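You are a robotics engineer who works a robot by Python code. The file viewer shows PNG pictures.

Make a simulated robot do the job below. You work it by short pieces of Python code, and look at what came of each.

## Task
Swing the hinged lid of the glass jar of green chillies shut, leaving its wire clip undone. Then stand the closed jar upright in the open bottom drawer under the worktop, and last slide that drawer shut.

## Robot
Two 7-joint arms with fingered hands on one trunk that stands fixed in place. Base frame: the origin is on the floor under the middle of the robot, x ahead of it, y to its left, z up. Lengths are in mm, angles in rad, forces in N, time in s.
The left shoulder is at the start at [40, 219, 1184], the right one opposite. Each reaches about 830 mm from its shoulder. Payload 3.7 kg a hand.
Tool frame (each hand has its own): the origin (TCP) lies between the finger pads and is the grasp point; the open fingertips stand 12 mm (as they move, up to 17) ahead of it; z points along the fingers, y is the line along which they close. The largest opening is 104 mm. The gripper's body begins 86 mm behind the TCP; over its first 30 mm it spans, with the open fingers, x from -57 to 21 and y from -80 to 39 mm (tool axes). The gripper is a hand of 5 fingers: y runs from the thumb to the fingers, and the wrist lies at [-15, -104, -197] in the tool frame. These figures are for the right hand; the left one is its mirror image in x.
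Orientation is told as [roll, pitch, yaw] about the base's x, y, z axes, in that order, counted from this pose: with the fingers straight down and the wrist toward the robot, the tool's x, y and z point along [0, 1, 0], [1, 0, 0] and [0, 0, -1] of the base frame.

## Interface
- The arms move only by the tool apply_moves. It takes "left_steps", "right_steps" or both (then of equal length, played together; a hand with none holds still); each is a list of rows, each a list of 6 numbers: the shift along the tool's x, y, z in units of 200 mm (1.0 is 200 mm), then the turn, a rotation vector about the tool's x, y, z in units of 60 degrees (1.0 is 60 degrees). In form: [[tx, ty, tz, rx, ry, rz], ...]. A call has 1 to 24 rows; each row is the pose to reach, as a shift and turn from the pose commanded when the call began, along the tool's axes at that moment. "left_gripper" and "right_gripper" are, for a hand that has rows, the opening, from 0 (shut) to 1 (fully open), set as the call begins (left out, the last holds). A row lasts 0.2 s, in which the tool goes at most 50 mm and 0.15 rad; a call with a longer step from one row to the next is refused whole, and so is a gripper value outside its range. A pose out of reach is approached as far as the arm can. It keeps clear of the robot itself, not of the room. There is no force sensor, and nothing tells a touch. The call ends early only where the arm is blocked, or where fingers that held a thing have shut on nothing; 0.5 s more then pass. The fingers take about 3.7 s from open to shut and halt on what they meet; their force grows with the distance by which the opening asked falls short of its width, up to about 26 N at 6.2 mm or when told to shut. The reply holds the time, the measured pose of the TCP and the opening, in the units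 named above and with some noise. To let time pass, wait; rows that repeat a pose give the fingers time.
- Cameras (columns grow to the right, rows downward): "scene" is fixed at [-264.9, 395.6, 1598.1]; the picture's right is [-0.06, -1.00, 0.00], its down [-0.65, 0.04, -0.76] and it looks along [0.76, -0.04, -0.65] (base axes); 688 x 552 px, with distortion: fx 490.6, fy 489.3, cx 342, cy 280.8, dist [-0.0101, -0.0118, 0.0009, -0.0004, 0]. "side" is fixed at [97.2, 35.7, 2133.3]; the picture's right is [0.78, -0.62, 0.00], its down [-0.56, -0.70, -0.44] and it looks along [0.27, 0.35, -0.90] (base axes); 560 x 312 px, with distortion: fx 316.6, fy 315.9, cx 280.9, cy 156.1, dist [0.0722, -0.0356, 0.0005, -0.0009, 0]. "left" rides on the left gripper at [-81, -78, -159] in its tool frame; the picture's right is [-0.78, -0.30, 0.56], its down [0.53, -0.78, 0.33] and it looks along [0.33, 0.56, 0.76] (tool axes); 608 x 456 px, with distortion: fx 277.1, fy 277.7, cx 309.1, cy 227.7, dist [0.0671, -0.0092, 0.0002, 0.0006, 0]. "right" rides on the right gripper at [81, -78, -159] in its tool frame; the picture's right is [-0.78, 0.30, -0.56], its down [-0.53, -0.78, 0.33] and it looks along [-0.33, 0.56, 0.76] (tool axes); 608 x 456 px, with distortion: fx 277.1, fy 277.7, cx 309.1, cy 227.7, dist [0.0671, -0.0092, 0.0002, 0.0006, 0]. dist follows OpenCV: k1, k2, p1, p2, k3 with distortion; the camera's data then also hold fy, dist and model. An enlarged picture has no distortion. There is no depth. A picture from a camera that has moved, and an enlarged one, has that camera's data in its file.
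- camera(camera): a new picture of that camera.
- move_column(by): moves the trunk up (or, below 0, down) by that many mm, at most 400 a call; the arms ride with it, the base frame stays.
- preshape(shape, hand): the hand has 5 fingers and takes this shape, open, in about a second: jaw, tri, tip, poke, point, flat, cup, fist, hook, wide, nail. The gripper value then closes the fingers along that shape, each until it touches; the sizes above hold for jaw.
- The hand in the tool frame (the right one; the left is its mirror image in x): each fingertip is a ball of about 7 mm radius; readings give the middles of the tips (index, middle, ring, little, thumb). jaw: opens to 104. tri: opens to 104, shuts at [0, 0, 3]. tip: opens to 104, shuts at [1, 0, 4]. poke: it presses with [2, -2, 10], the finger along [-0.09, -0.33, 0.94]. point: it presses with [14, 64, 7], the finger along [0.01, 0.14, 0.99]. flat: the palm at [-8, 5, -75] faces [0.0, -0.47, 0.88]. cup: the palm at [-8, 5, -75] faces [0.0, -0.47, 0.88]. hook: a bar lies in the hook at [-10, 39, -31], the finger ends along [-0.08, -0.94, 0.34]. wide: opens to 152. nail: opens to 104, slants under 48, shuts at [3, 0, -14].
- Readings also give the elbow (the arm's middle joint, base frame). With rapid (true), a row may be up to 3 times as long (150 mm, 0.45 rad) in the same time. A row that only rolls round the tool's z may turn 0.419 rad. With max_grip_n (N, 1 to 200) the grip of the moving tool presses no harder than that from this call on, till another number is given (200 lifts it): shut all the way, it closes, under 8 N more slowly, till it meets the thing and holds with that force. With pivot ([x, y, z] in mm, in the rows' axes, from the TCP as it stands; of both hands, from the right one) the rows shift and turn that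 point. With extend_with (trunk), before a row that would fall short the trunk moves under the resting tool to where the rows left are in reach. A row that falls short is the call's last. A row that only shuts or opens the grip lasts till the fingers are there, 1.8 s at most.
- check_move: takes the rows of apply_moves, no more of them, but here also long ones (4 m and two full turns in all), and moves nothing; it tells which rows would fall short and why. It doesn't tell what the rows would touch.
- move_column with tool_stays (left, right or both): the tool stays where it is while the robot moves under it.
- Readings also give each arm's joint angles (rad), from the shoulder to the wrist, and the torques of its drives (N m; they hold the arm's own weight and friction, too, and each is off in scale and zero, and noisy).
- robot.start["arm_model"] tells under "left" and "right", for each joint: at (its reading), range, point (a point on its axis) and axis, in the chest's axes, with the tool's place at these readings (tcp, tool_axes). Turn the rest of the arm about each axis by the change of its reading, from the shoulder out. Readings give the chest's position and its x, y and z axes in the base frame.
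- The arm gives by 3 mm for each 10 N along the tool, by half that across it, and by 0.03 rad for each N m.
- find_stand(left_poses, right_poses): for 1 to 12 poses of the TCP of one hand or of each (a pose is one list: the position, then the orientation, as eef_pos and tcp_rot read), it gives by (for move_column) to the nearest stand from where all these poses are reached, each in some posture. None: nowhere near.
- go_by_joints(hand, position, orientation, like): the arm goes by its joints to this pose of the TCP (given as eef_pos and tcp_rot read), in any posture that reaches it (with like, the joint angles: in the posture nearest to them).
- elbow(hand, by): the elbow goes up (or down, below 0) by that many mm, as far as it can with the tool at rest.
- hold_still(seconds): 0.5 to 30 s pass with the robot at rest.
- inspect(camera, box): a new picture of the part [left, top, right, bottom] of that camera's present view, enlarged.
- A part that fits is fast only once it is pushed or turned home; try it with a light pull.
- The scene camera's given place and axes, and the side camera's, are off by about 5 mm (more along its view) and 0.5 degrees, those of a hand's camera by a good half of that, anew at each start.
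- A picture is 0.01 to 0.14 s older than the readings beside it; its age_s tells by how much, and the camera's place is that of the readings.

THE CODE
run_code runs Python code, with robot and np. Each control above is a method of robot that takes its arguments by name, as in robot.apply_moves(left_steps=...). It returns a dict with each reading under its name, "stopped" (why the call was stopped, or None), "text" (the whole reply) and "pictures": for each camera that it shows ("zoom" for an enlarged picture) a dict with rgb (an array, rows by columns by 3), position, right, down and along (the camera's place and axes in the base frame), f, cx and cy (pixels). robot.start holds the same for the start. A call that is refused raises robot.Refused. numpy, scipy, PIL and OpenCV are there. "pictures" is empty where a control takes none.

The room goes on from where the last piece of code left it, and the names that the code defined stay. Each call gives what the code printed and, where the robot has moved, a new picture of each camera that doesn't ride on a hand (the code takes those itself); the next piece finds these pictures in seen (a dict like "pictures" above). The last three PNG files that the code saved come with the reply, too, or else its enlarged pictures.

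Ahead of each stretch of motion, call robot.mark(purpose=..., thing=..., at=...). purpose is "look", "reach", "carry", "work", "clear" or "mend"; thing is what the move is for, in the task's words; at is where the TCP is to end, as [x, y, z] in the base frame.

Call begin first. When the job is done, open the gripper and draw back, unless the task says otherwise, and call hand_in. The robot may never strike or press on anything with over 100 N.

Request:
begin()

```text
The code runs in /workdir/runs/start0.
time: 0.0
left_eef_pos: [313.6, 380.0, 1200.7]
left_tcp_rot: [0.0, 0.0, 0.0]
left_gripper_width: 103.4
left_shape: jaw
left_fingertips: [[-5.7, 58.6, 2.5], [10.2, 58.6, 4.1], [28.1, 60.8, -0.2], [42.3, 57.1, -18.8], [0.7, -59.5, 1.8]]
left_joint angles: [0.953, 1.614, -0.072, 2.161, 1.737, -1.742, 0.595]
left_joint torques: [4.16, 6.27, 4.84, -2.18, -0.41, 0.57, 0.04]
left_elbow: [42.1, 534.7, 1206.8]
right_eef_pos: [354.1, 66.1, 1296.0]
right_tcp_rot: [-0.002, 0.001, 0.001]
right_gripper_width: 103.8
right_shape: jaw
right_fingertips: [[6.0, 57.2, 2.8], [-10.4, 58.9, 4.3], [-28.4, 58.8, -0.4], [-43.4, 57.0, -18.5], [-0.2, -58.8, 2.3]]
right_joint angles: [2.456, 0.12, -1.463, 1.571, 1.81, -1.703, 1.48]
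right_joint torques: [11.61, 4.1, 2.86, -4.61, -0.65, 0.06, -0.14]
right_elbow: [238.6, -237.0, 1432.9]
trunk travel left (down, up): [-421.0, 50.0]
chest position: [-0.2, 1.6, 1183.7]
chest axes: [[1.0, 0.0, -0.0008], [0.0, 1.0, -0.0022], [0.0008, 0.0022, 1.0]]
at 0 s; pictures: scene, side
```

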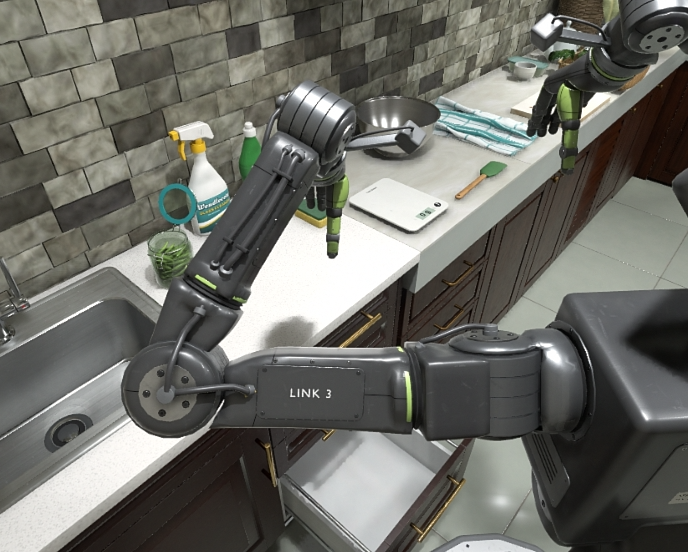

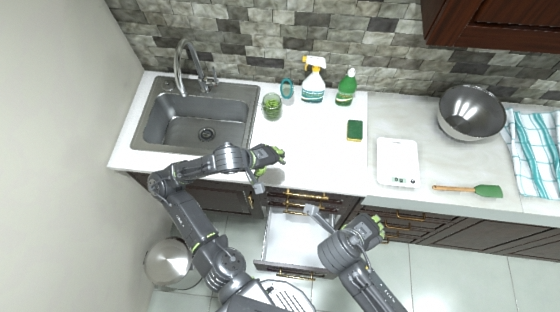

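```python
import json
from PIL import Image
s=robot.start
print(s.keys())
print(s['arm_model'])
for k,v in s['pictures'].items():
    print(k,{a:b for a,b in v.items() if a!='rgb'})
r=robot.inspect(camera='scene',box=[120,160,260,300]); Image.fromarray(r['pictures']['zoom']['rgb']).save('a.png'); zs=r['pictures']['zoom']
print({a:b for a,b in zs.items() if a!='rgb'},zs['rgb'].shape)
r=robot.inspect(camera='side',box=[240,60,330,130]); Image.fromarray(r['pictures']['zoom']['rgb']).save('b.png'); zd=r['pictures']['zoom']
print({a:b for a,b in zd.items() if a!='rgb'},zd['rgb'].shape)
r=robot.inspect(camera='side',box=[220,160,400,300]); Image.fromarray(r['pictures']['zoom']['rgb']).save('c.png'); zd2=r['pictures']['zoom']
```

```text
dict_keys(['stopped', 'text', 'time', 'left_eef_pos', 'left_tcp_rot', 'left_gripper_width', 'left_shape', 'left_fingertips', 'left_joint angles', 'left_joint torques', 'left_elbow', 'right_eef_pos', 'right_tcp_rot', 'right_gripper_width', 'right_shape', 'right_fingertips', 'right_joint angles', 'right_joint torques', 'right_elbow', 'trunk travel left (down, up)', 'chest position', 'chest axes', 'pictures', 'arm_model'])
{'left': {'at': [0.95278, 1.61373, -0.07226, 2.16124, 1.73625, -1.74236, 0.59586], 'range': [[-1.15192, 2.96706], [-0.40143, 2.56563], [-2.56563, 2.56563], [0.03491, 2.51327], [-2.86234, 2.86234], [-2.00713, 2.00713], [-3.00197, 3.00197]], 'point': [[39.1, 148.1, 0.9], [39.1, 216.6, 1.1], [35.8, 311.6, 3.7], [40.7, 533.5, 25.1], [98.5, 498.1, 92.8], [207.6, 387.6, 217.4], [240.8, 387.8, 173.5]], 'axis': [[0.0, -1.0, -0.0022], [0.5788, -0.0018, 0.8154], [0.0351, -0.999, -0.0271], [0.7708, 0.0443, -0.6356], [-0.548, 0.555, -0.6259], [-0.4476, -0.8266, -0.3412], [-0.6028, -0.0029, 0.7979]], 'slides': [False, False, False, False, False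, False, False], 'tcp': [312.3, 373.3, 20.2], 'tool_axes': [[-0.0003, 1.0, 0.0035], [1.0, 0.0003, 0.0012], [0.0012, 0.0035, -1.0]]}, 'right': {'at': [2.45585, 0.12025, -1.46224, 1.57062, 1.8106, -1.70396, 1.48039], 'range': [[-1.15192, 2.96706], [-0.40143, 2.56563], [-2.56563, 2.56563], [0.03491, 2.51327], [-2.86234, 2.86234], [-2.00713, 2.00713], [-3.00197, 3.00197]], 'point': [[39.1, -153.2, 0.3], [39.1, -221.7, 0.1], [98.9, -233.3, 73.3], [238.1, -240.6, 247.2], [249.9, -150.6, 277.9], [248.3, 45.8, 310.4], [281.4, 46.0, 266.5]], 'axis': [[0.0, -1.0, -0.0022], [0.7745, 0.0014, -0.6326], [0.628, -0.1217, 0.7686], [-0.7781, -0.109, 0.6186], [-0.0084, 0.9865, 0.1633], [0.7949, -0.0925, 0.5997], [0.6025, 0.0026, -0.7981]], 'slides': [False, False, False, False, False, False, False], 'tcp': [352.9, 61.5, 113.3], 'tool_axes': [[0.0001, 1.0, 0.0034], [1.0, -0.0001, 0.0008], [0.0008, 0.0034, -1.0]]}}
scene {'position': array([-264.9,  395.6, 1598.1]), 'right': array([-0.0561, -0.9984,  0.    ]), 'down': array([-0.6505,  0.0366, -0.7586]), 'along': array([ 0.7574, -0.0426, -0.6516]), 'f': 490.6, 'cx': 342.0, 'cy': 280.8, 'fy': 489.3, 'dist': array([-0.0101, -0.0118,  0.0009, -0.0004,  0.    ]), 'model': 'radial', 'age_s': 0.049}
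right {'position': array([ 276.6,  147.6, 1456.4]), 'right': array([ 0.2974, -0.7754,  0.5571]), 'down': array([-0.7766, -0.5358, -0.3312]), 'along': array([ 0.5553, -0.3342, -0.7616]), 'f': 277.1, 'cx': 309.1, 'cy': 227.7, 'fy': 277.7, 'dist': array([ 0.0671, -0.0092,  0.0002,  0.0006,  0.    ]), 'model': 'radial', 'age_s': 0.028}
left {'position': array([ 236.2,  297.2, 1361.2]), 'right': array([-0.2959, -0.7769, -0.5557]), 'down': array([-0.7773,  0.534 , -0.3326]), 'along': array([ 0.5552,  0.3336, -0.7619]), 'f': 277.1, 'cx': 309.1, 'cy': 227.7, 'fy': 277.7, 'dist': array([ 0.0671, -0.0092,  0.0002,  0.0006,  0.    ]), 'model': 'radial', 'age_s': 0.027}
side {'position': array([  97.2,   35.7, 2133.3]), 'right': array([ 0.7845, -0.6202,  0.    ]), 'down': array([-0.5561, -0.7035, -0.4425]), 'along': array([ 0.2744,  0.3471, -0.8968]), 'f': 316.6, 'cx': 280.9, 'cy': 156.1, 'fy': 315.9, 'dist': array([ 0.0722, -0.0356,  0.0005, -0.0009,  0.    ]), 'model': 'radial', 'age_s': 0.047}
{'position': array([-264.9,  395.6, 1598.1]), 'right': array([-0.0561, -0.9984,  0.    ]), 'down': array([-0.6505,  0.0366, -0.7586]), 'along': array([ 0.7574, -0.0426, -0.6516]), 'f': 1906.5, 'cx': 936.0, 'cy': 472.8, 'age_s': 0.049} (548, 688, 3)
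{'position': array([  97.2,   35.7, 2133.3]), 'right': array([ 0.7845, -0.6202,  0.    ]), 'down': array([-0.5561, -0.7035, -0.4425]), 'along': array([ 0.2744,  0.3471, -0.8968]), 'f': 1417.4, 'cx': 261.7, 'cy': 428.6, 'age_s': 0.047} (312, 560, 3)
at 0 s; pictures: a.png, b.png, c.png
```

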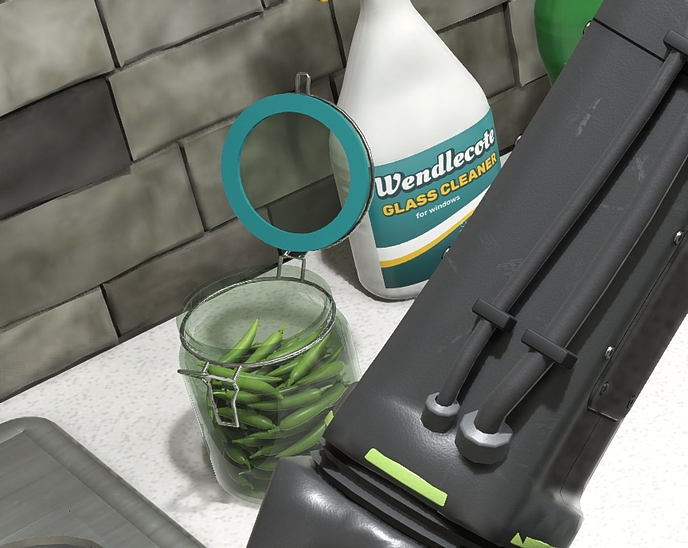

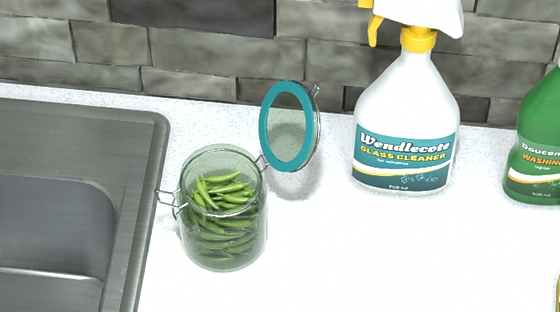

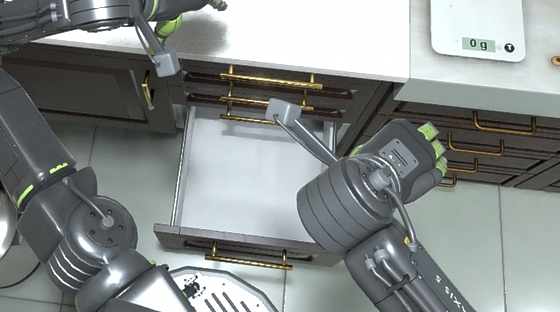

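```python
import cv2
def cam(c):
    return robot.camera(camera=c)['pictures'][c]
def zoom(c,box):
    return robot.inspect(camera=c,box=box)['pictures']['zoom']
def save(p,n,sc=1):
    im=Image.fromarray(p['rgb'] if isinstance(p,dict) else p)
    if sc!=1: im=im.resize((int(im.width*sc),int(im.height*sc)),Image.LANCZOS)
    im.save(n)
def ray(p,uv):
    K=np.array([[p['f'],0,p['cx']],[0,p.get('fy',p['f']),p['cy']],[0,0,1.]])
    d=np.array(p.get('dist',np.zeros(5)),float)
    x,y=cv2.undistortPoints(np.array([[uv]],float),K,d)[0,0]
    v=x*np.array(p['right'])+y*np.array(p['down'])+np.array(p['along'])
    return np.array(p['position'],float),v/np.linalg.norm(v)
def proj(p,P):
    P=np.atleast_2d(np.array(P,float))-p['position']
    c=np.stack([P@p['right'],P@p['down'],P@p['along']],1)
    K=np.array([[p['f'],0,p['cx']],[0,p.get('fy',p['f']),p['cy']],[0,0,1.]])
    d=np.array(p.get('dist',np.zeros(5)),float)
    return cv2.projectPoints(c,np.zeros(3),np.zeros(3),K,d)[0][:,0]
def tri(*obs):
    A=np.zeros((3,3));b=np.zeros(3);R=[]
    for p,uv in obs:
        o,d=ray(p,uv);M=np.eye(3)-np.outer(d,d);A+=M;b+=M@o;R.append((o,M))
    X=np.linalg.solve(A,b)
    return X.round(1),[round(float(np.linalg.norm(M@(X-o))),1) for o,M in R]
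def onz(p,uv,z):
    o,d=ray(p,uv);return (o+d*(z-o[2])/d[2]).round(1)
L0=cam('left');R0=cam('right');S0=cam('scene');D0=cam('side')
save(L0,'a.png',1.6);save(R0,'b.png',1.6)
zs2=zoom('scene',[250,400,490,552]);save(zs2,'c.png',1.4)
```

```text
at 0 s; pictures: a.png, b.png, c.png
```

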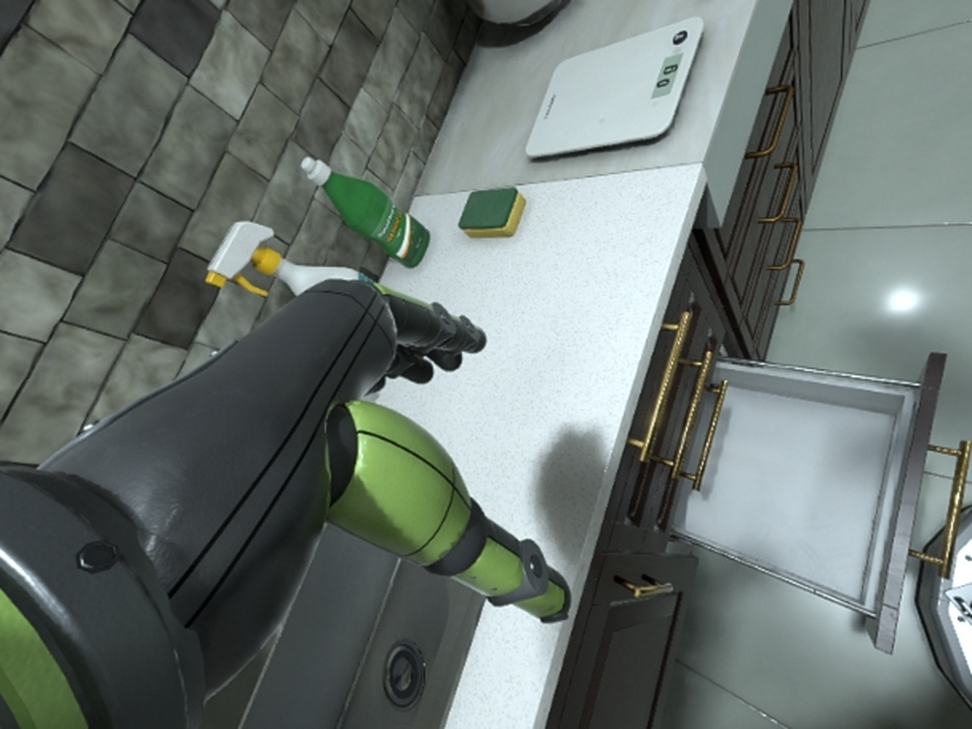

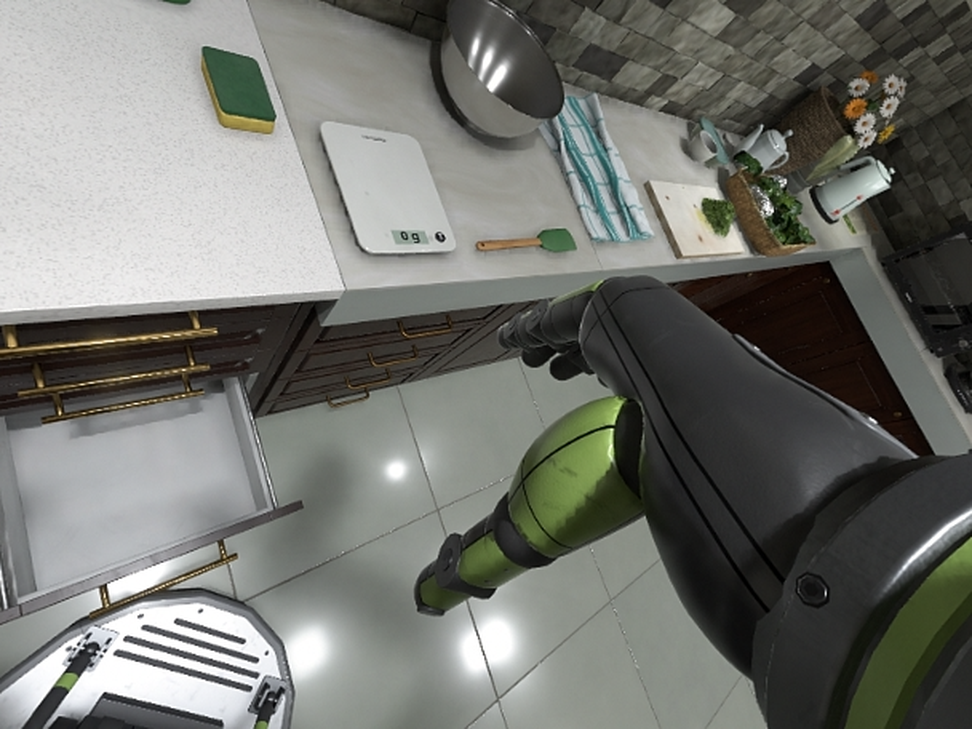

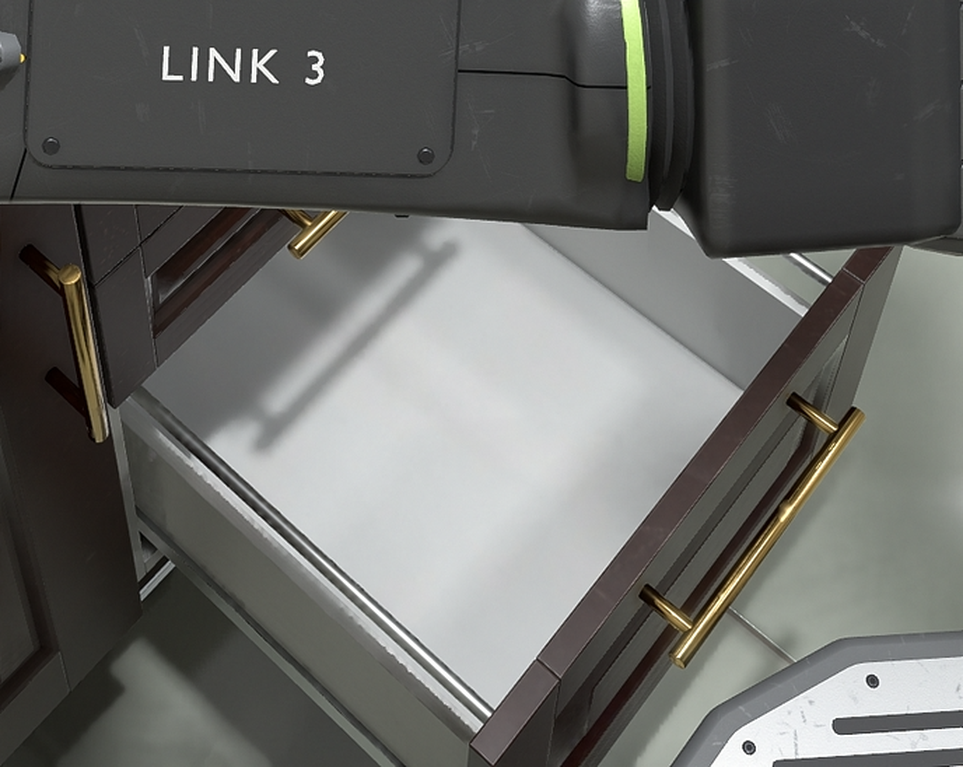

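```python
zl=zoom('left',[380,180,608,420]);save(zl,'a.png',1.6)
zr=zoom('right',[0,170,230,400]);save(zr,'b.png',1.6)
save(zd2,'c.png',1.8)
print('worktop corner',tri((L0,(703/1.6,162/1.6)),(R0,(345/1.6,289/1.6)),(S0,(420,252)),(zd2,(410,78))))
print('lid centre',tri((zs,(293,171)),(zd,(286,126))))
print('rim centre',tri((zs,(258,318)),(zd,(220,179))))
print('hinge',tri((zs,(293,256)),(zd,(264,158))))
print('lid tab',tri((zs,(303,74)),(zd,(317,84))))
```

```text
worktop corner (array([647. , 157.6, 893.6]), [0.6, 0.6, 2.1, 2.0])
lid centre (array([ 648. ,  695. , 1046.3]), [0.0, 0.0])
rim centre (array([581. , 712.3, 997.8]), [1.6, 1.6])
hinge (array([ 626.6,  700.7, 1006.1]), [1.3, 1.3])
lid tab (array([ 679.5,  687.9, 1088.5]), [1.4, 1.4])
at 0 s; pictures: a.png, b.png, c.png
```

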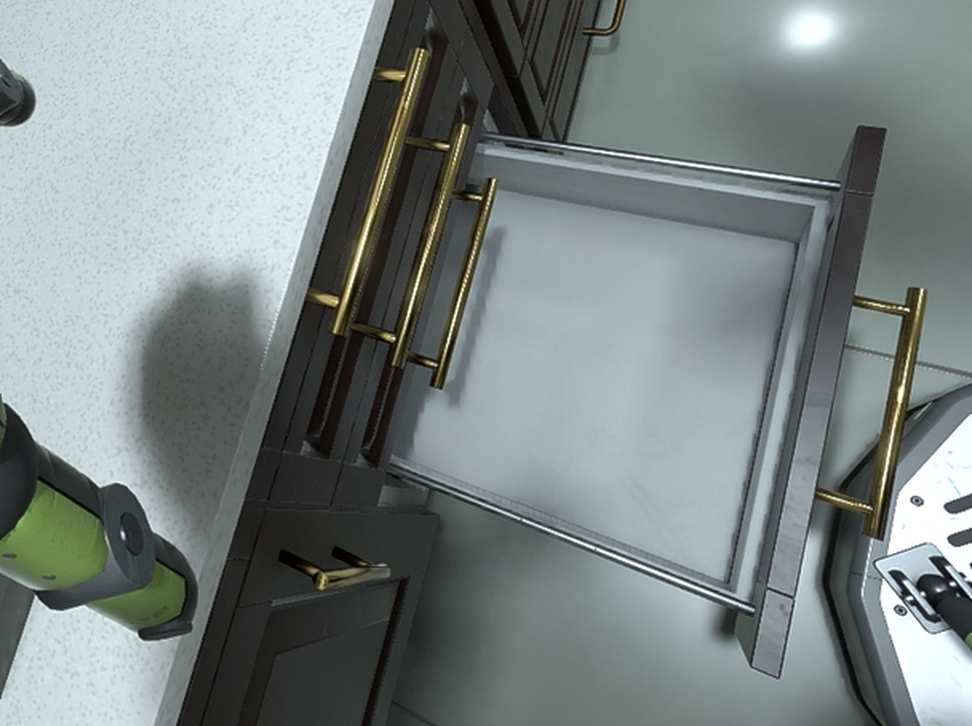

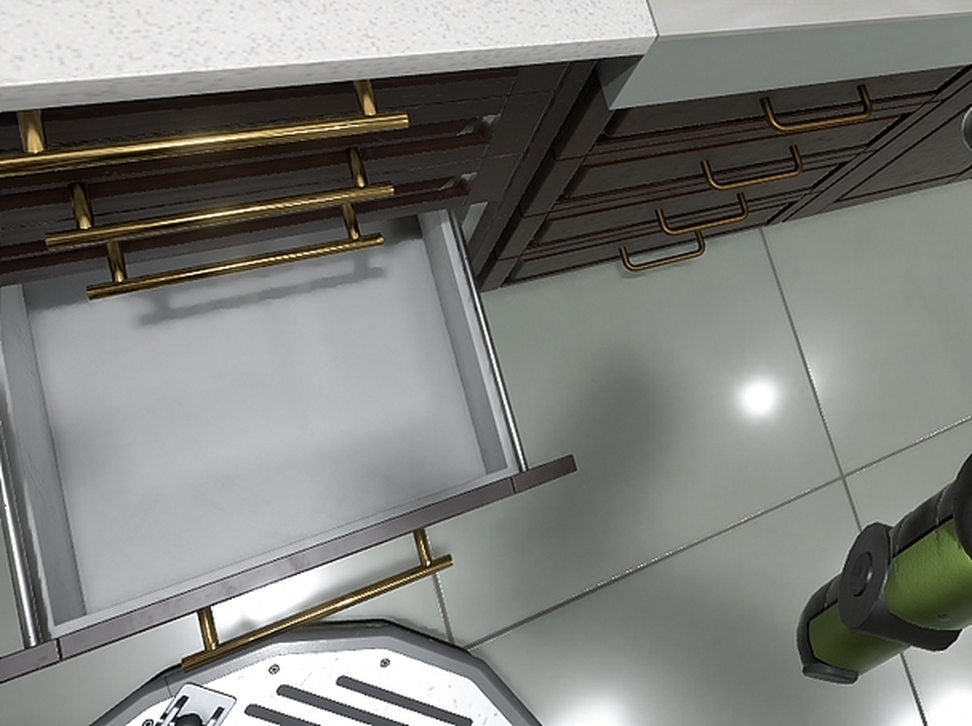

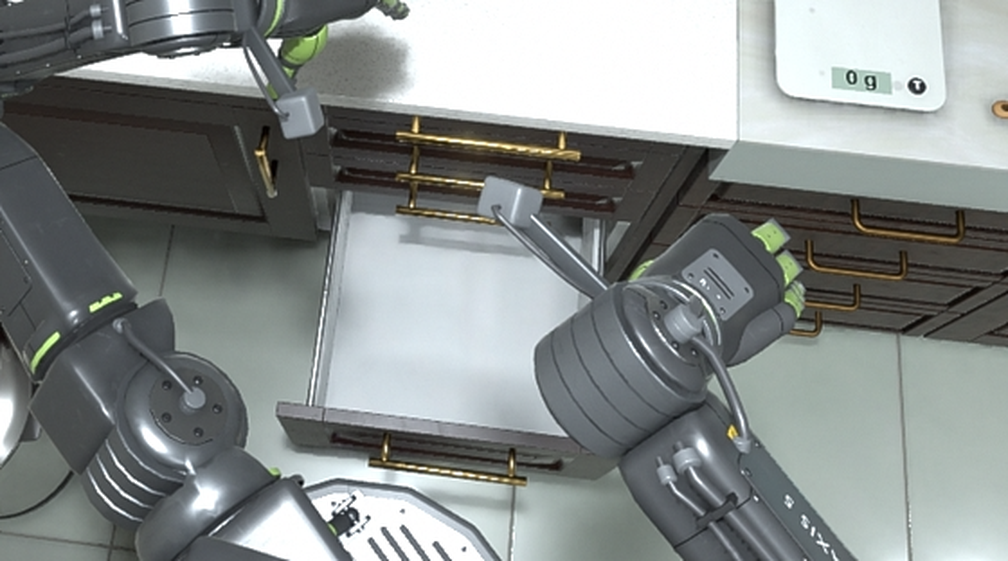

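```python
def o(p,u,v,s): return (p,((u+.5)/s-.5,(v+.5)/s-.5))
ZL=lambda u,v:o(zl,u,v,1.6); ZR=lambda u,v:o(zr,u,v,1.6); ZD=lambda u,v:o(zd2,u,v,1.8); ZS=lambda u,v:o(zs2,u,v,1.4)
P={}
def T(n,*a):
    x,e=tri(*a);P[n]=x;print(n,x,e)
T('h_left',ZL(873,537),ZR(182,665),ZD(370,462),ZS(679,661))
T('h_right',ZL(917,290),ZR(451,560),ZD(526,482),ZS(857,414))
T('front_top_left_outer',ZL(779,678),ZD(276,416),ZS(497,765))
T('front_top_left_inner',ZL(751,668),ZD(279,403),ZS(471,741))
T('front_top_right_outer',ZL(886,129),ZR(577,470))
T('front_top_right_inner',ZL(858,126),ZR(572,454))
T('floor_front_right',ZL(797,242),ZR(487,473))
T('h3_left',ZL(436,387),ZR(88,293),ZD(397,209),ZS(296,251))
T('h3_right',ZL(491,179),ZR(383,240))
T('h2_left',ZL(397,365),ZR(47,242),ZD(397,177))
T('h2_right',ZL(463,125),ZR(394,190),ZD(563,195))
T('h1_left',ZL(339,334),ZD(397,136))
T('h1_right',ZL(421,50),ZR(408,120),ZD(579,156))
T('rail_front_left',ZL(753,609),ZR(33,645),ZD(313,404),ZS(490,716))
T('rail_front_right',ZL(840,186),ZR(524,470),ZS(831,281))
for n,a in [('e1',ZL(378,0)),('e2',ZL(155,725)),('e3',ZR(0,89)),('e4',ZR(655,37))]:
    print(n,onz(*a,894))
print('floor-right edge: lines')
for z in [200,220,240,260,280,300,320]:
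    print(z,onz(*ZL(797,242),z),onz(*ZL(500,192),z),onz(*ZS(520,225),z),onz(*ZS(742,389),z),onz(*ZR(487,473),z),onz(*ZR(421,230),z))
```

```text
h_left [188.6 187.9 402.4] [3.3, 3.9, 1.6, 2.8]
h_right [330.2  47.4 399.8] [2.5, 4.7, 1.2, 3.7]
front_top_left_outer [127.5 302.8 441.1] [1.5, 0.8, 1.6]
front_top_left_inner [139.1 314.6 442.2] [2.2, 2.5, 2.7]
front_top_right_outer [450.2 -20.6 402. ] [1.5, 1.5]
front_top_right_inner [462.3  -7.6 402.9] [1.4, 1.4]
floor_front_right [442.4  35.1 155.2] [3.4, 3.4]
h3_left [400.6 401.5 505.8] [2.8, 3.8, 2.1, 2.4]
h3_right [554.1 260.7 465.7] [1.0, 1.0]
h2_left [402.7 405.2 628.9] [1.1, 0.7, 1.7]
h2_right [545.5 260.7 636. ] [0.4, 2.7, 2.3]
h1_left [403.3 407.  774.6] [0.8, 0.8]
h1_right [544.4 261.2 785.4] [0.9, 1.9, 1.4]
rail_front_left [171.5 291.6 382.2] [6.5, 8.4, 5.1, 9.6]
rail_front_right [431.7  31.4 382.5] [5.1, 6.5, 9.4]
e1 [530.2 270.9 894. ]
e2 [236.4 562.5 894. ]
e3 [413.6 382.1 894. ]
e4 [643.5 157.4 894. ]
floor-right edge: lines
200 [431.6  44.  200. ] [629.5 250.9 200. ] [602.5 225.  200. ] [455.2  74.6 200. ] [439.8  39.8 200. ] [660.  263.6 200. ]
220 [428.2  48.3 220. ] [622.7 251.7 220. ] [590.1 227.4 220. ] [444.9  79.2 220. ] [437.2  41.5 220. ] [653.9 261.8 220. ]
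240 [424.8  52.7 240. ] [616.  252.5 240. ] [577.7 229.9 240. ] [434.6  83.8 240. ] [434.6  43.2 240. ] [647.8 259.9 240. ]
260 [421.5  57.1 260. ] [609.2 253.3 260. ] [565.3 232.3 260. ] [424.3  88.4 260. ] [432.  45. 260.] [641.7 258.1 260. ]
280 [418.1  61.4 280. ] [602.4 254.1 280. ] [552.9 234.8 280. ] [414.  93. 280.] [429.4  46.7 280. ] [635.6 256.2 280. ]
300 [414.7  65.8 300. ] [595.6 254.9 300. ] [540.5 237.2 300. ] [403.7  97.6 300. ] [426.8  48.4 300. ] [629.5 254.4 300. ]
320 [411.4  70.2 320. ] [588.9 255.7 320. ] [528.  239.6 320. ] [393.4 102.2 320. ] [424.2  50.1 320. ] [623.4 252.5 320. ]
at 0 s; pictures: none, as the robot has not moved
```

```python
zj1=zoom('scene',[115,175,235,290]);save(zj1,'a.png',1.6);print(zj1['rgb'].shape,zj1['f'])
zj2=zoom('side',[250,72,310,125]);save(zj2,'b.png',2.4);print(zj2['rgb'].shape,zj2['f'])
zj3=zoom('scene',[110,100,300,260]);save(zj3,'c.png',1.3)
```

```text
(548, 688, 3) 2322.0
(312, 560, 3) 1870.8
at 0 s; pictures: a.png, b.png, c.png
```

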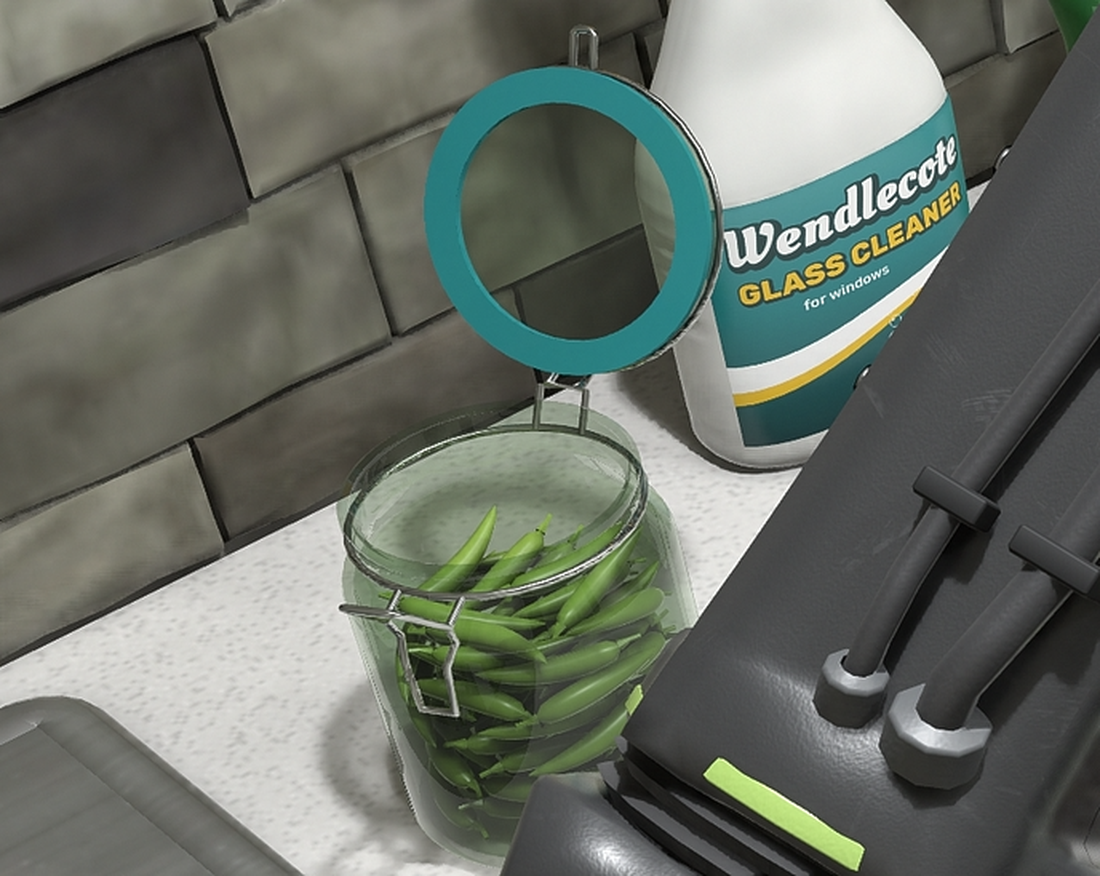

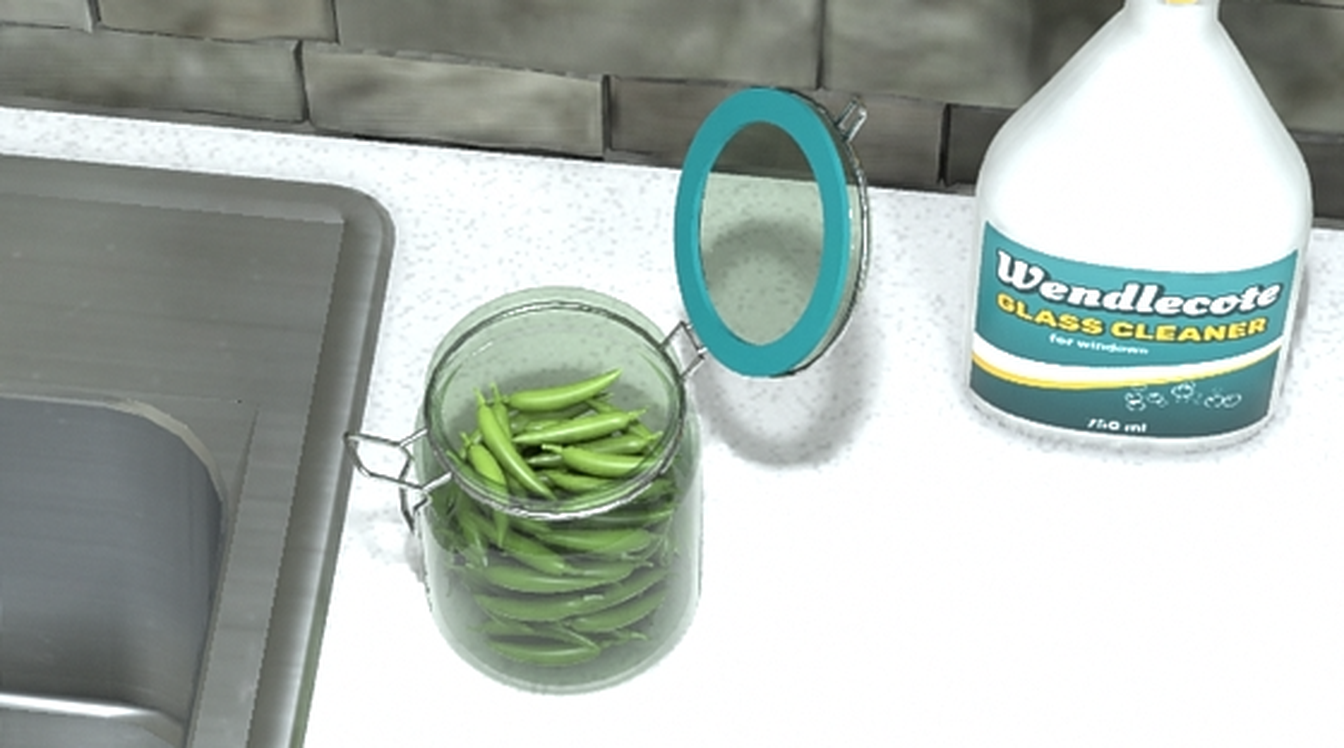

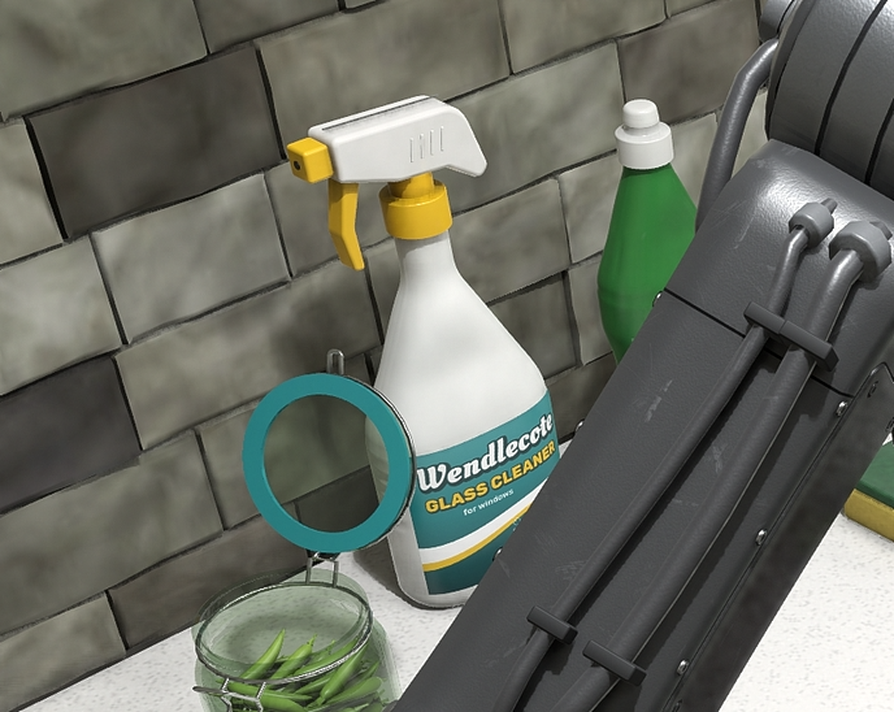

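```python
from scipy.optimize import least_squares
from scipy.spatial.transform import Rotation as Rot
J1=lambda u,v:o(zj1,u,v,1.6);J2=lambda u,v:o(zj2,u,v,2.4);J3=lambda u,v:o(zj3,u,v,1.3)
T('tab',J1(584,30),J2(860,104))
T('hingeA',J1(540,386),J2(685,323))
T('hingeB',J1(586,389),J2(706,352))
T('hbaseA',J1(536,427),J2(664,345))
T('hbaseB',J1(582,431),J2(683,378))
T('cbaseA',J1(397,593),J2(427,431))
T('cbaseB',J1(460,599),J2(451,476))
T('cliptip',J1(345,607),J2(347,435))
T('leverbot',J1(456,713),J2(412,530))
def fitcircle(obs,c0,n0,r0,fixn=False):
    def f(x):
        c=x[:3];n=np.array(n0,float) if fixn else np.array([np.cos(x[4])*np.cos(x[3]),np.cos(x[4])*np.sin(x[3]),np.sin(x[4])])
        e=[]
        for p,uv in obs:
            O,d=ray(p,uv);X=O+d*((c-O)@n)/(d@n);e.append(np.linalg.norm(X-c)-x[5])
        return e
    n0=np.array(n0,float)/np.linalg.norm(n0)
    s=least_squares(f,[*c0,np.arctan2(n0[1],n0[0]),np.arcsin(n0[2]),r0]);x=s.x
    return x[:3].round(1),np.degrees(x[3:5]).round(1),x[5].round(1),np.abs(s.fun).max().round(2)
print('gasket',fitcircle([J1(424,210),J1(560,66),J1(712,225),J1(570,374),J1(462,110),J1(672,118),J1(470,325),J1(670,330),J2(674,230),J2(765,87),J2(843,220),J2(760,376),J2(700,130),J2(820,120),J2(700,335),J2(815,325)],[648,695,1046],[-.8,.2,.5],42))
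print('neck wire',fitcircle([J1(347,530),J1(645,490),J1(536,427),J1(440,598),J1(400,465),J1(580,570),J1(615,445),J1(370,577),J2(428,410),J2(684,405),J2(555,302),J2(555,515),J2(465,335),J2(650,478),J2(451,476),J2(664,345)],[581,712,998],[0,0,1],42,True))
zb=zoom('side',[270,45,370,115]);save(zb,'a.png',2)
for n,a in [('w1',J1(0,665)),('w2',J1(335,502)),('w3',J2(0,107)),('w4',J2(970,195)),('sinkcorner',J2(392,230)),('sinkfront',J2(303,745)),('jarfrontbase',J2(565,693)),('bottleL',J2(970,410)),('bottleF',J2(1130,445)),('bottleR',J2(1280,425))]:
    X=onz(*a,894);print(n,X,((X[0]+X[1])/2**.5).round(),((X[1]-X[0])/2**.5).round())
def overlay(p,curves,name,sc):
    im=cv2.resize(p['rgb'],None,fx=sc,fy=sc,interpolation=cv2.INTER_CUBIC).copy()
    for c in curves:
        q=(proj(p,c)+.5)*sc-.5
        if len(q)==1: cv2.circle(im,tuple(int(a) for a in q[0]),4,(255,0,0),-1)
        else: cv2.polylines(im,[q.round().astype(np.int32)],False,(255,0,0),1,cv2.LINE_AA)
    Image.fromarray(im).save(name)
def circ(c,r):
    t=np.linspace(0,2*np.pi,60);return np.stack([c[0]+r*np.cos(t),c[1]+r*np.sin(t),c[2]+0*t],1)
cs=[circ([581,712,896],45),circ([581,712,975],46),circ([581,712,1004],40)]
overlay(zj1,cs,'b.png',1.6);overlay(zj2,cs,'c.png',2.4)
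```

```text
tab [ 678.5  687.3 1088.6] [0.7, 0.7]
hingeA [ 628.8  707.7 1003.8] [0.4, 0.4]
hingeB [ 627.   694.8 1003.7] [0.6, 0.6]
hbaseA [622.7 710.2 994.4] [0.9, 0.9]
hbaseB [619.4 696.5 994.7] [0.8, 0.8]
cbaseA [545.1 730.3 994.9] [0.2, 0.2]
cbaseB [540.7 712.4 995.4] [0.1, 0.1]
cliptip [ 518.8  734.  1010.8] [0.6, 0.6]
leverbot [529.9 719.4 966.2] [1.3, 1.3]
gasket (array([ 645.9,  694.6, 1047.8]), array([163.9,  29. ]), np.float64(42.7), np.float64(2.31))
neck wire (array([581.9, 712.4, 994.6]), array([77768.2,    90. ]), np.float64(39.9), np.float64(1.3))
w1 [650.7 898.3 894. ] 1095.0 175.0
w2 [730.5 817.3 894. ] 1094.0 61.0
w3 [550.5 994.9 894. ] 1093.0 314.0
w4 [791.7 755.2 894. ] 1094.0 -26.0
sinkcorner [626. 867. 894.] 1056.0 170.0
sinkfront [479.2 718.1 894. ] 847.0 169.0
jarfrontbase [557.9 681.3 894. ] 876.0 87.0
bottleL [733.5 685.7 894. ] 1004.0 -34.0
bottleF [766.4 641.4 894. ] 995.0 -88.0
bottleR [811.3 616.4 894. ] 1010.0 -138.0
at 0 s; pictures: a.png, b.png, c.png
```

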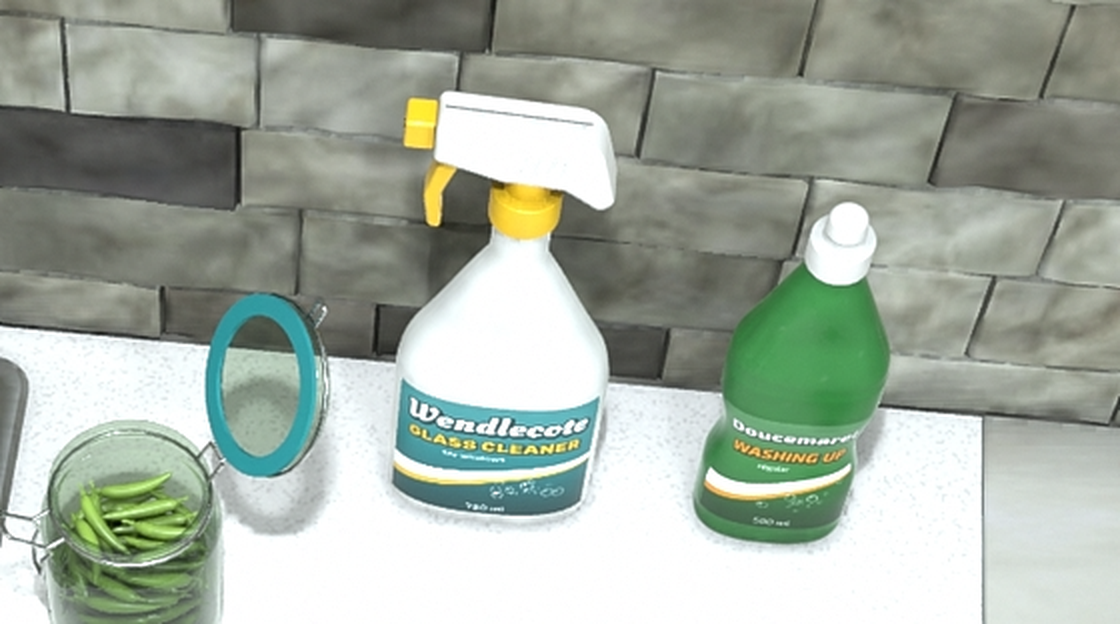

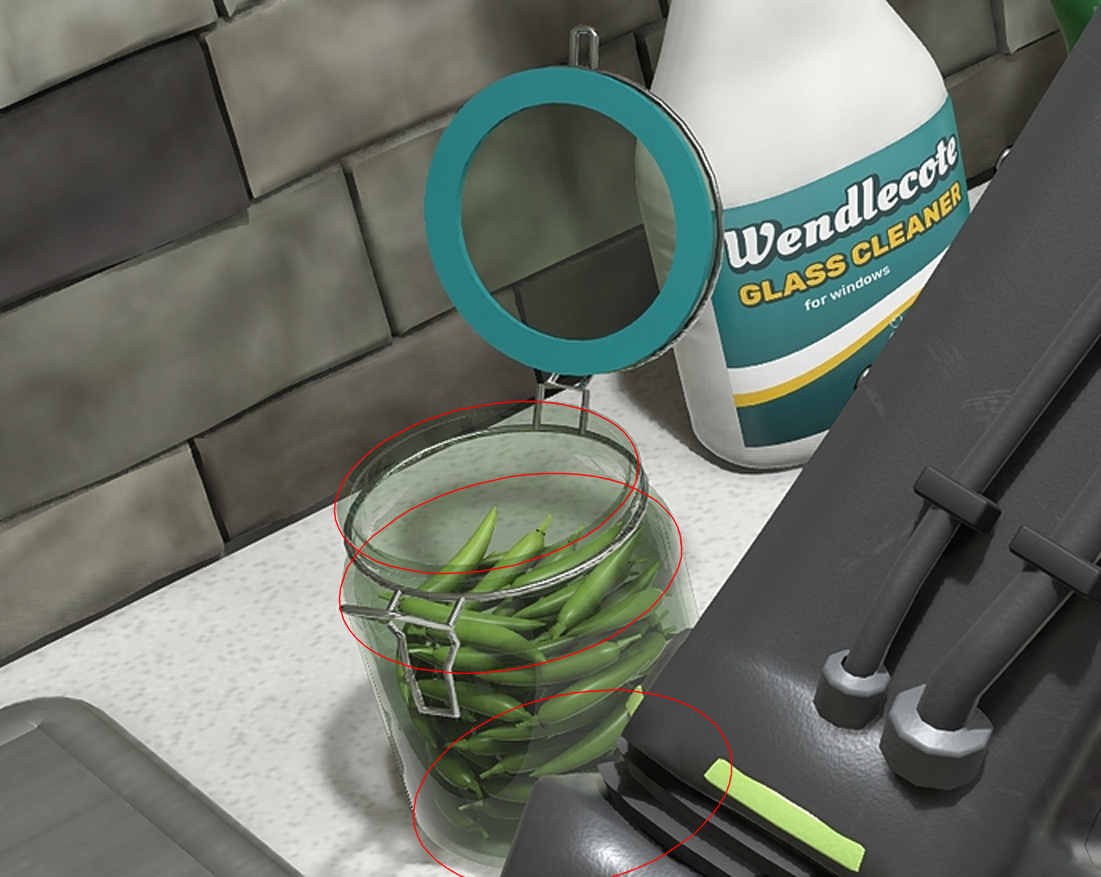

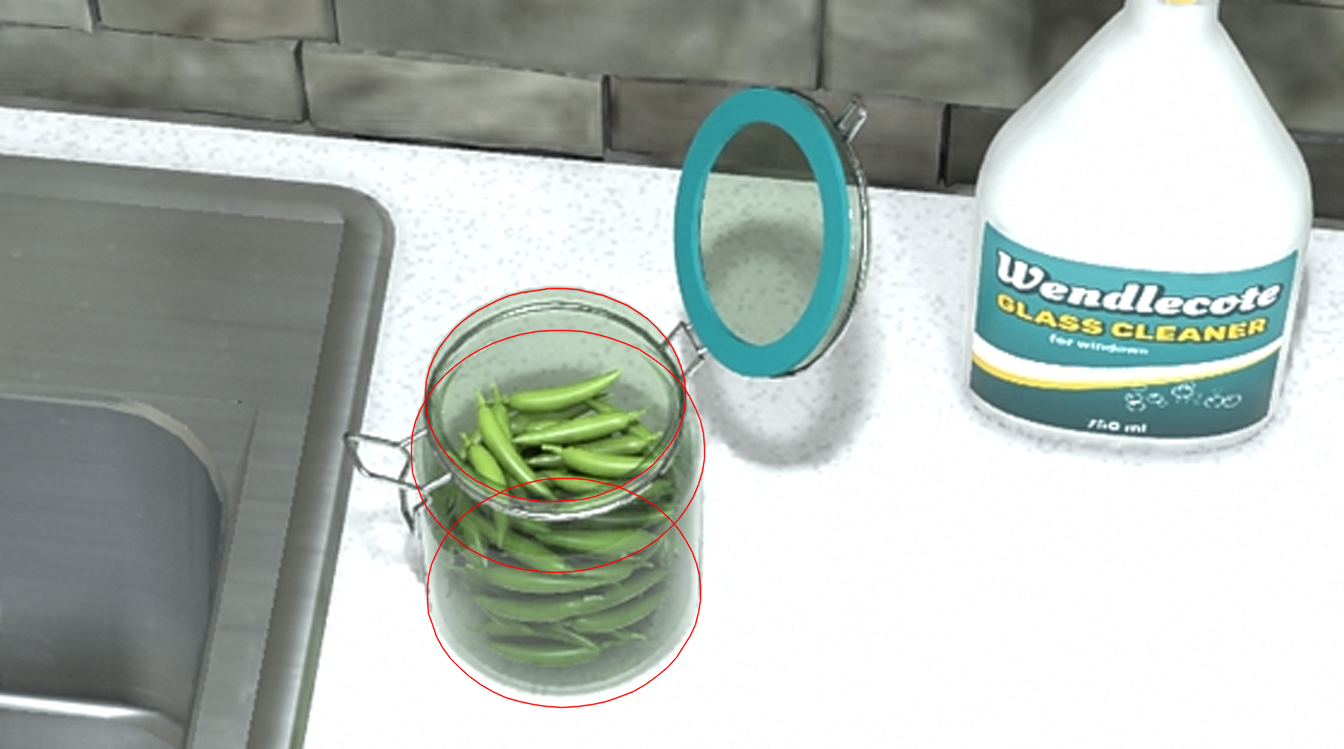

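```python
ZB=lambda u,v:o(zb,u,v,2)
T('nozzle',J3(296,164),ZB(405,125)); T('trigger',J3(357,268),ZB(434,225))
AM=robot.start['arm_model']['left']
q0=np.array(AM['at']);PT=np.array(AM['point']);AX=np.array(AM['axis']);AX/=np.linalg.norm(AX,axis=1)[:,None];RG=np.array(AM['range'])
B0=np.array([[0,1,0],[1,0,0],[0,0,-1.]]).T
def rpy2R(r): return Rot.from_euler('xyz',r).as_matrix()@B0
def R2rpy(R): return Rot.from_matrix(R@B0.T).as_euler('xyz')
CH0=np.array(robot.start['chest position']);CA=np.array(robot.start['chest axes']).T
def fk(q,cz=CH0[2]):
    R=np.eye(3);t=np.zeros(3);pts=[]
    for i in range(7):
        pts.append(R@PT[i]+t)
        Ri=Rot.from_rotvec(AX[i]*(q[i]-q0[i])).as_matrix()
        t=R@(PT[i]-Ri@PT[i])+t;R=R@Ri
    c=np.array([CH0[0],CH0[1],cz])
    return CA@(R@np.array(AM['tcp'])+t)+c,CA@R@np.array(AM['tool_axes']).T,np.array(pts)@CA.T+c
def ik(p,R,qi,cz=CH0[2],w=2.):
    def f(q):
        a,b,_=fk(q,cz);return np.r_[a-p,300*Rot.from_matrix(b@R.T).as_rotvec(),w*(q-qi)]
    s=least_squares(f,np.clip(qi,RG[:,0]+.03,RG[:,1]-.03),bounds=(RG[:,0]+.02,RG[:,1]-.02))
    return s.x,np.linalg.norm(s.fun[:6])
print(fk(q0)[0])
for e in [.035,.2,.4,.6,.8,1.0]:
    q=q0.copy();q[3]=e;pp=fk(q)[2];print(e,np.linalg.norm(pp[5]-pp[1]).round(1))
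up=np.array([0,0,1.])
def az(d): return np.array([np.cos(np.radians(d)),np.sin(np.radians(d)),0])
def ori(yaz,tilt,pitch=0):
    # y azimuth; tilt about y (+: z leans to the right of y); pitch (+: z leans toward y)
    y=az(yaz);f=az(yaz-90);t=np.radians(tilt);z=np.sin(t)*f-np.cos(t)*up;R=np.stack([np.cross(y,z),y,z],1)
    return Rot.from_rotvec(f*np.radians(pitch)).as_matrix()@R
U=az(45);V=az(135)
def uv(u,v,z): return u*U+v*V+z*up
def touv(p): p=np.array(p);return np.stack([p@U,p@V,p@up],-1).round(0)
for n,p,R in [('g',[582,712,969],ori(76,25,3)),('g',[582,712,969],ori(76,30,3)),('g',[582,712,969],ori(70,25,5)),
              ('lid',np.array([690,680,1055])-ori(0,-40)@[0,59,3],ori(0,-40)),('lid',np.array([690,680,1055])-ori(10,-40)@[0,83,-10],ori(10,-40)),('lid',np.array([690,680,1055])-ori(10,-30)@[0,83,-10],ori(10,-30))]:
    q,e=ik(np.array(p),R,q0);pp=fk(q)[2]
    print(n,np.round(p),q.round(2),e.round(1),np.linalg.norm(pp[5]-pp[1]).round(),robot.find_stand(left_poses=[[*map(float,p),*map(float,R2rpy(R))]])['text'])
save(zoom('scene',[500,20,640,190]),'a.png',1.4)
save(zoom('scene',[270,110,440,270]),'b.png',1.4)
save(zoom('side',[235,130,305,200]),'c.png',1.8)
```

```text
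nozzle [ 733.9  700.8 1158.3] [0.1, 0.1]
trigger [ 743.8  686.1 1098.9] [0.3, 0.3]
[ 312.11616  374.94444 1202.8289 ]
0.035 610.6
0.2 610.9
0.4 605.8
0.6 594.6
0.8 577.5
1.0 554.6
g [582 712 969] [ 1.07  0.99 -0.58  0.68  0.64 -0.95  1.07] 0.1 588.0 by: None
g [582 712 969] [ 0.97  1.02 -0.49  0.76  0.67 -0.89  1.11] 0.1 582.0 by: 0.0
g [582 712 969] [ 1.03  1.01 -0.54  0.7   0.71 -0.89  0.94] 0.1 587.0 by: None
lid [ 631.  678. 1057.] [ 1.44  0.83 -0.89  0.55  0.69 -0.92 -0.53] 0.2 598.0 by: None
lid [ 607.  672. 1047.] [ 1.36  0.89 -0.9   0.74  0.53 -1.07 -0.22] 0.1 583.0 by: None
lid [ 607.  671. 1046.] [ 1.43  0.86 -0.87  0.59  0.69 -1.06 -0.33] 0.2 596.0 by: None
at 0 s; pictures: scene, side, a.png, b.png, c.png
```

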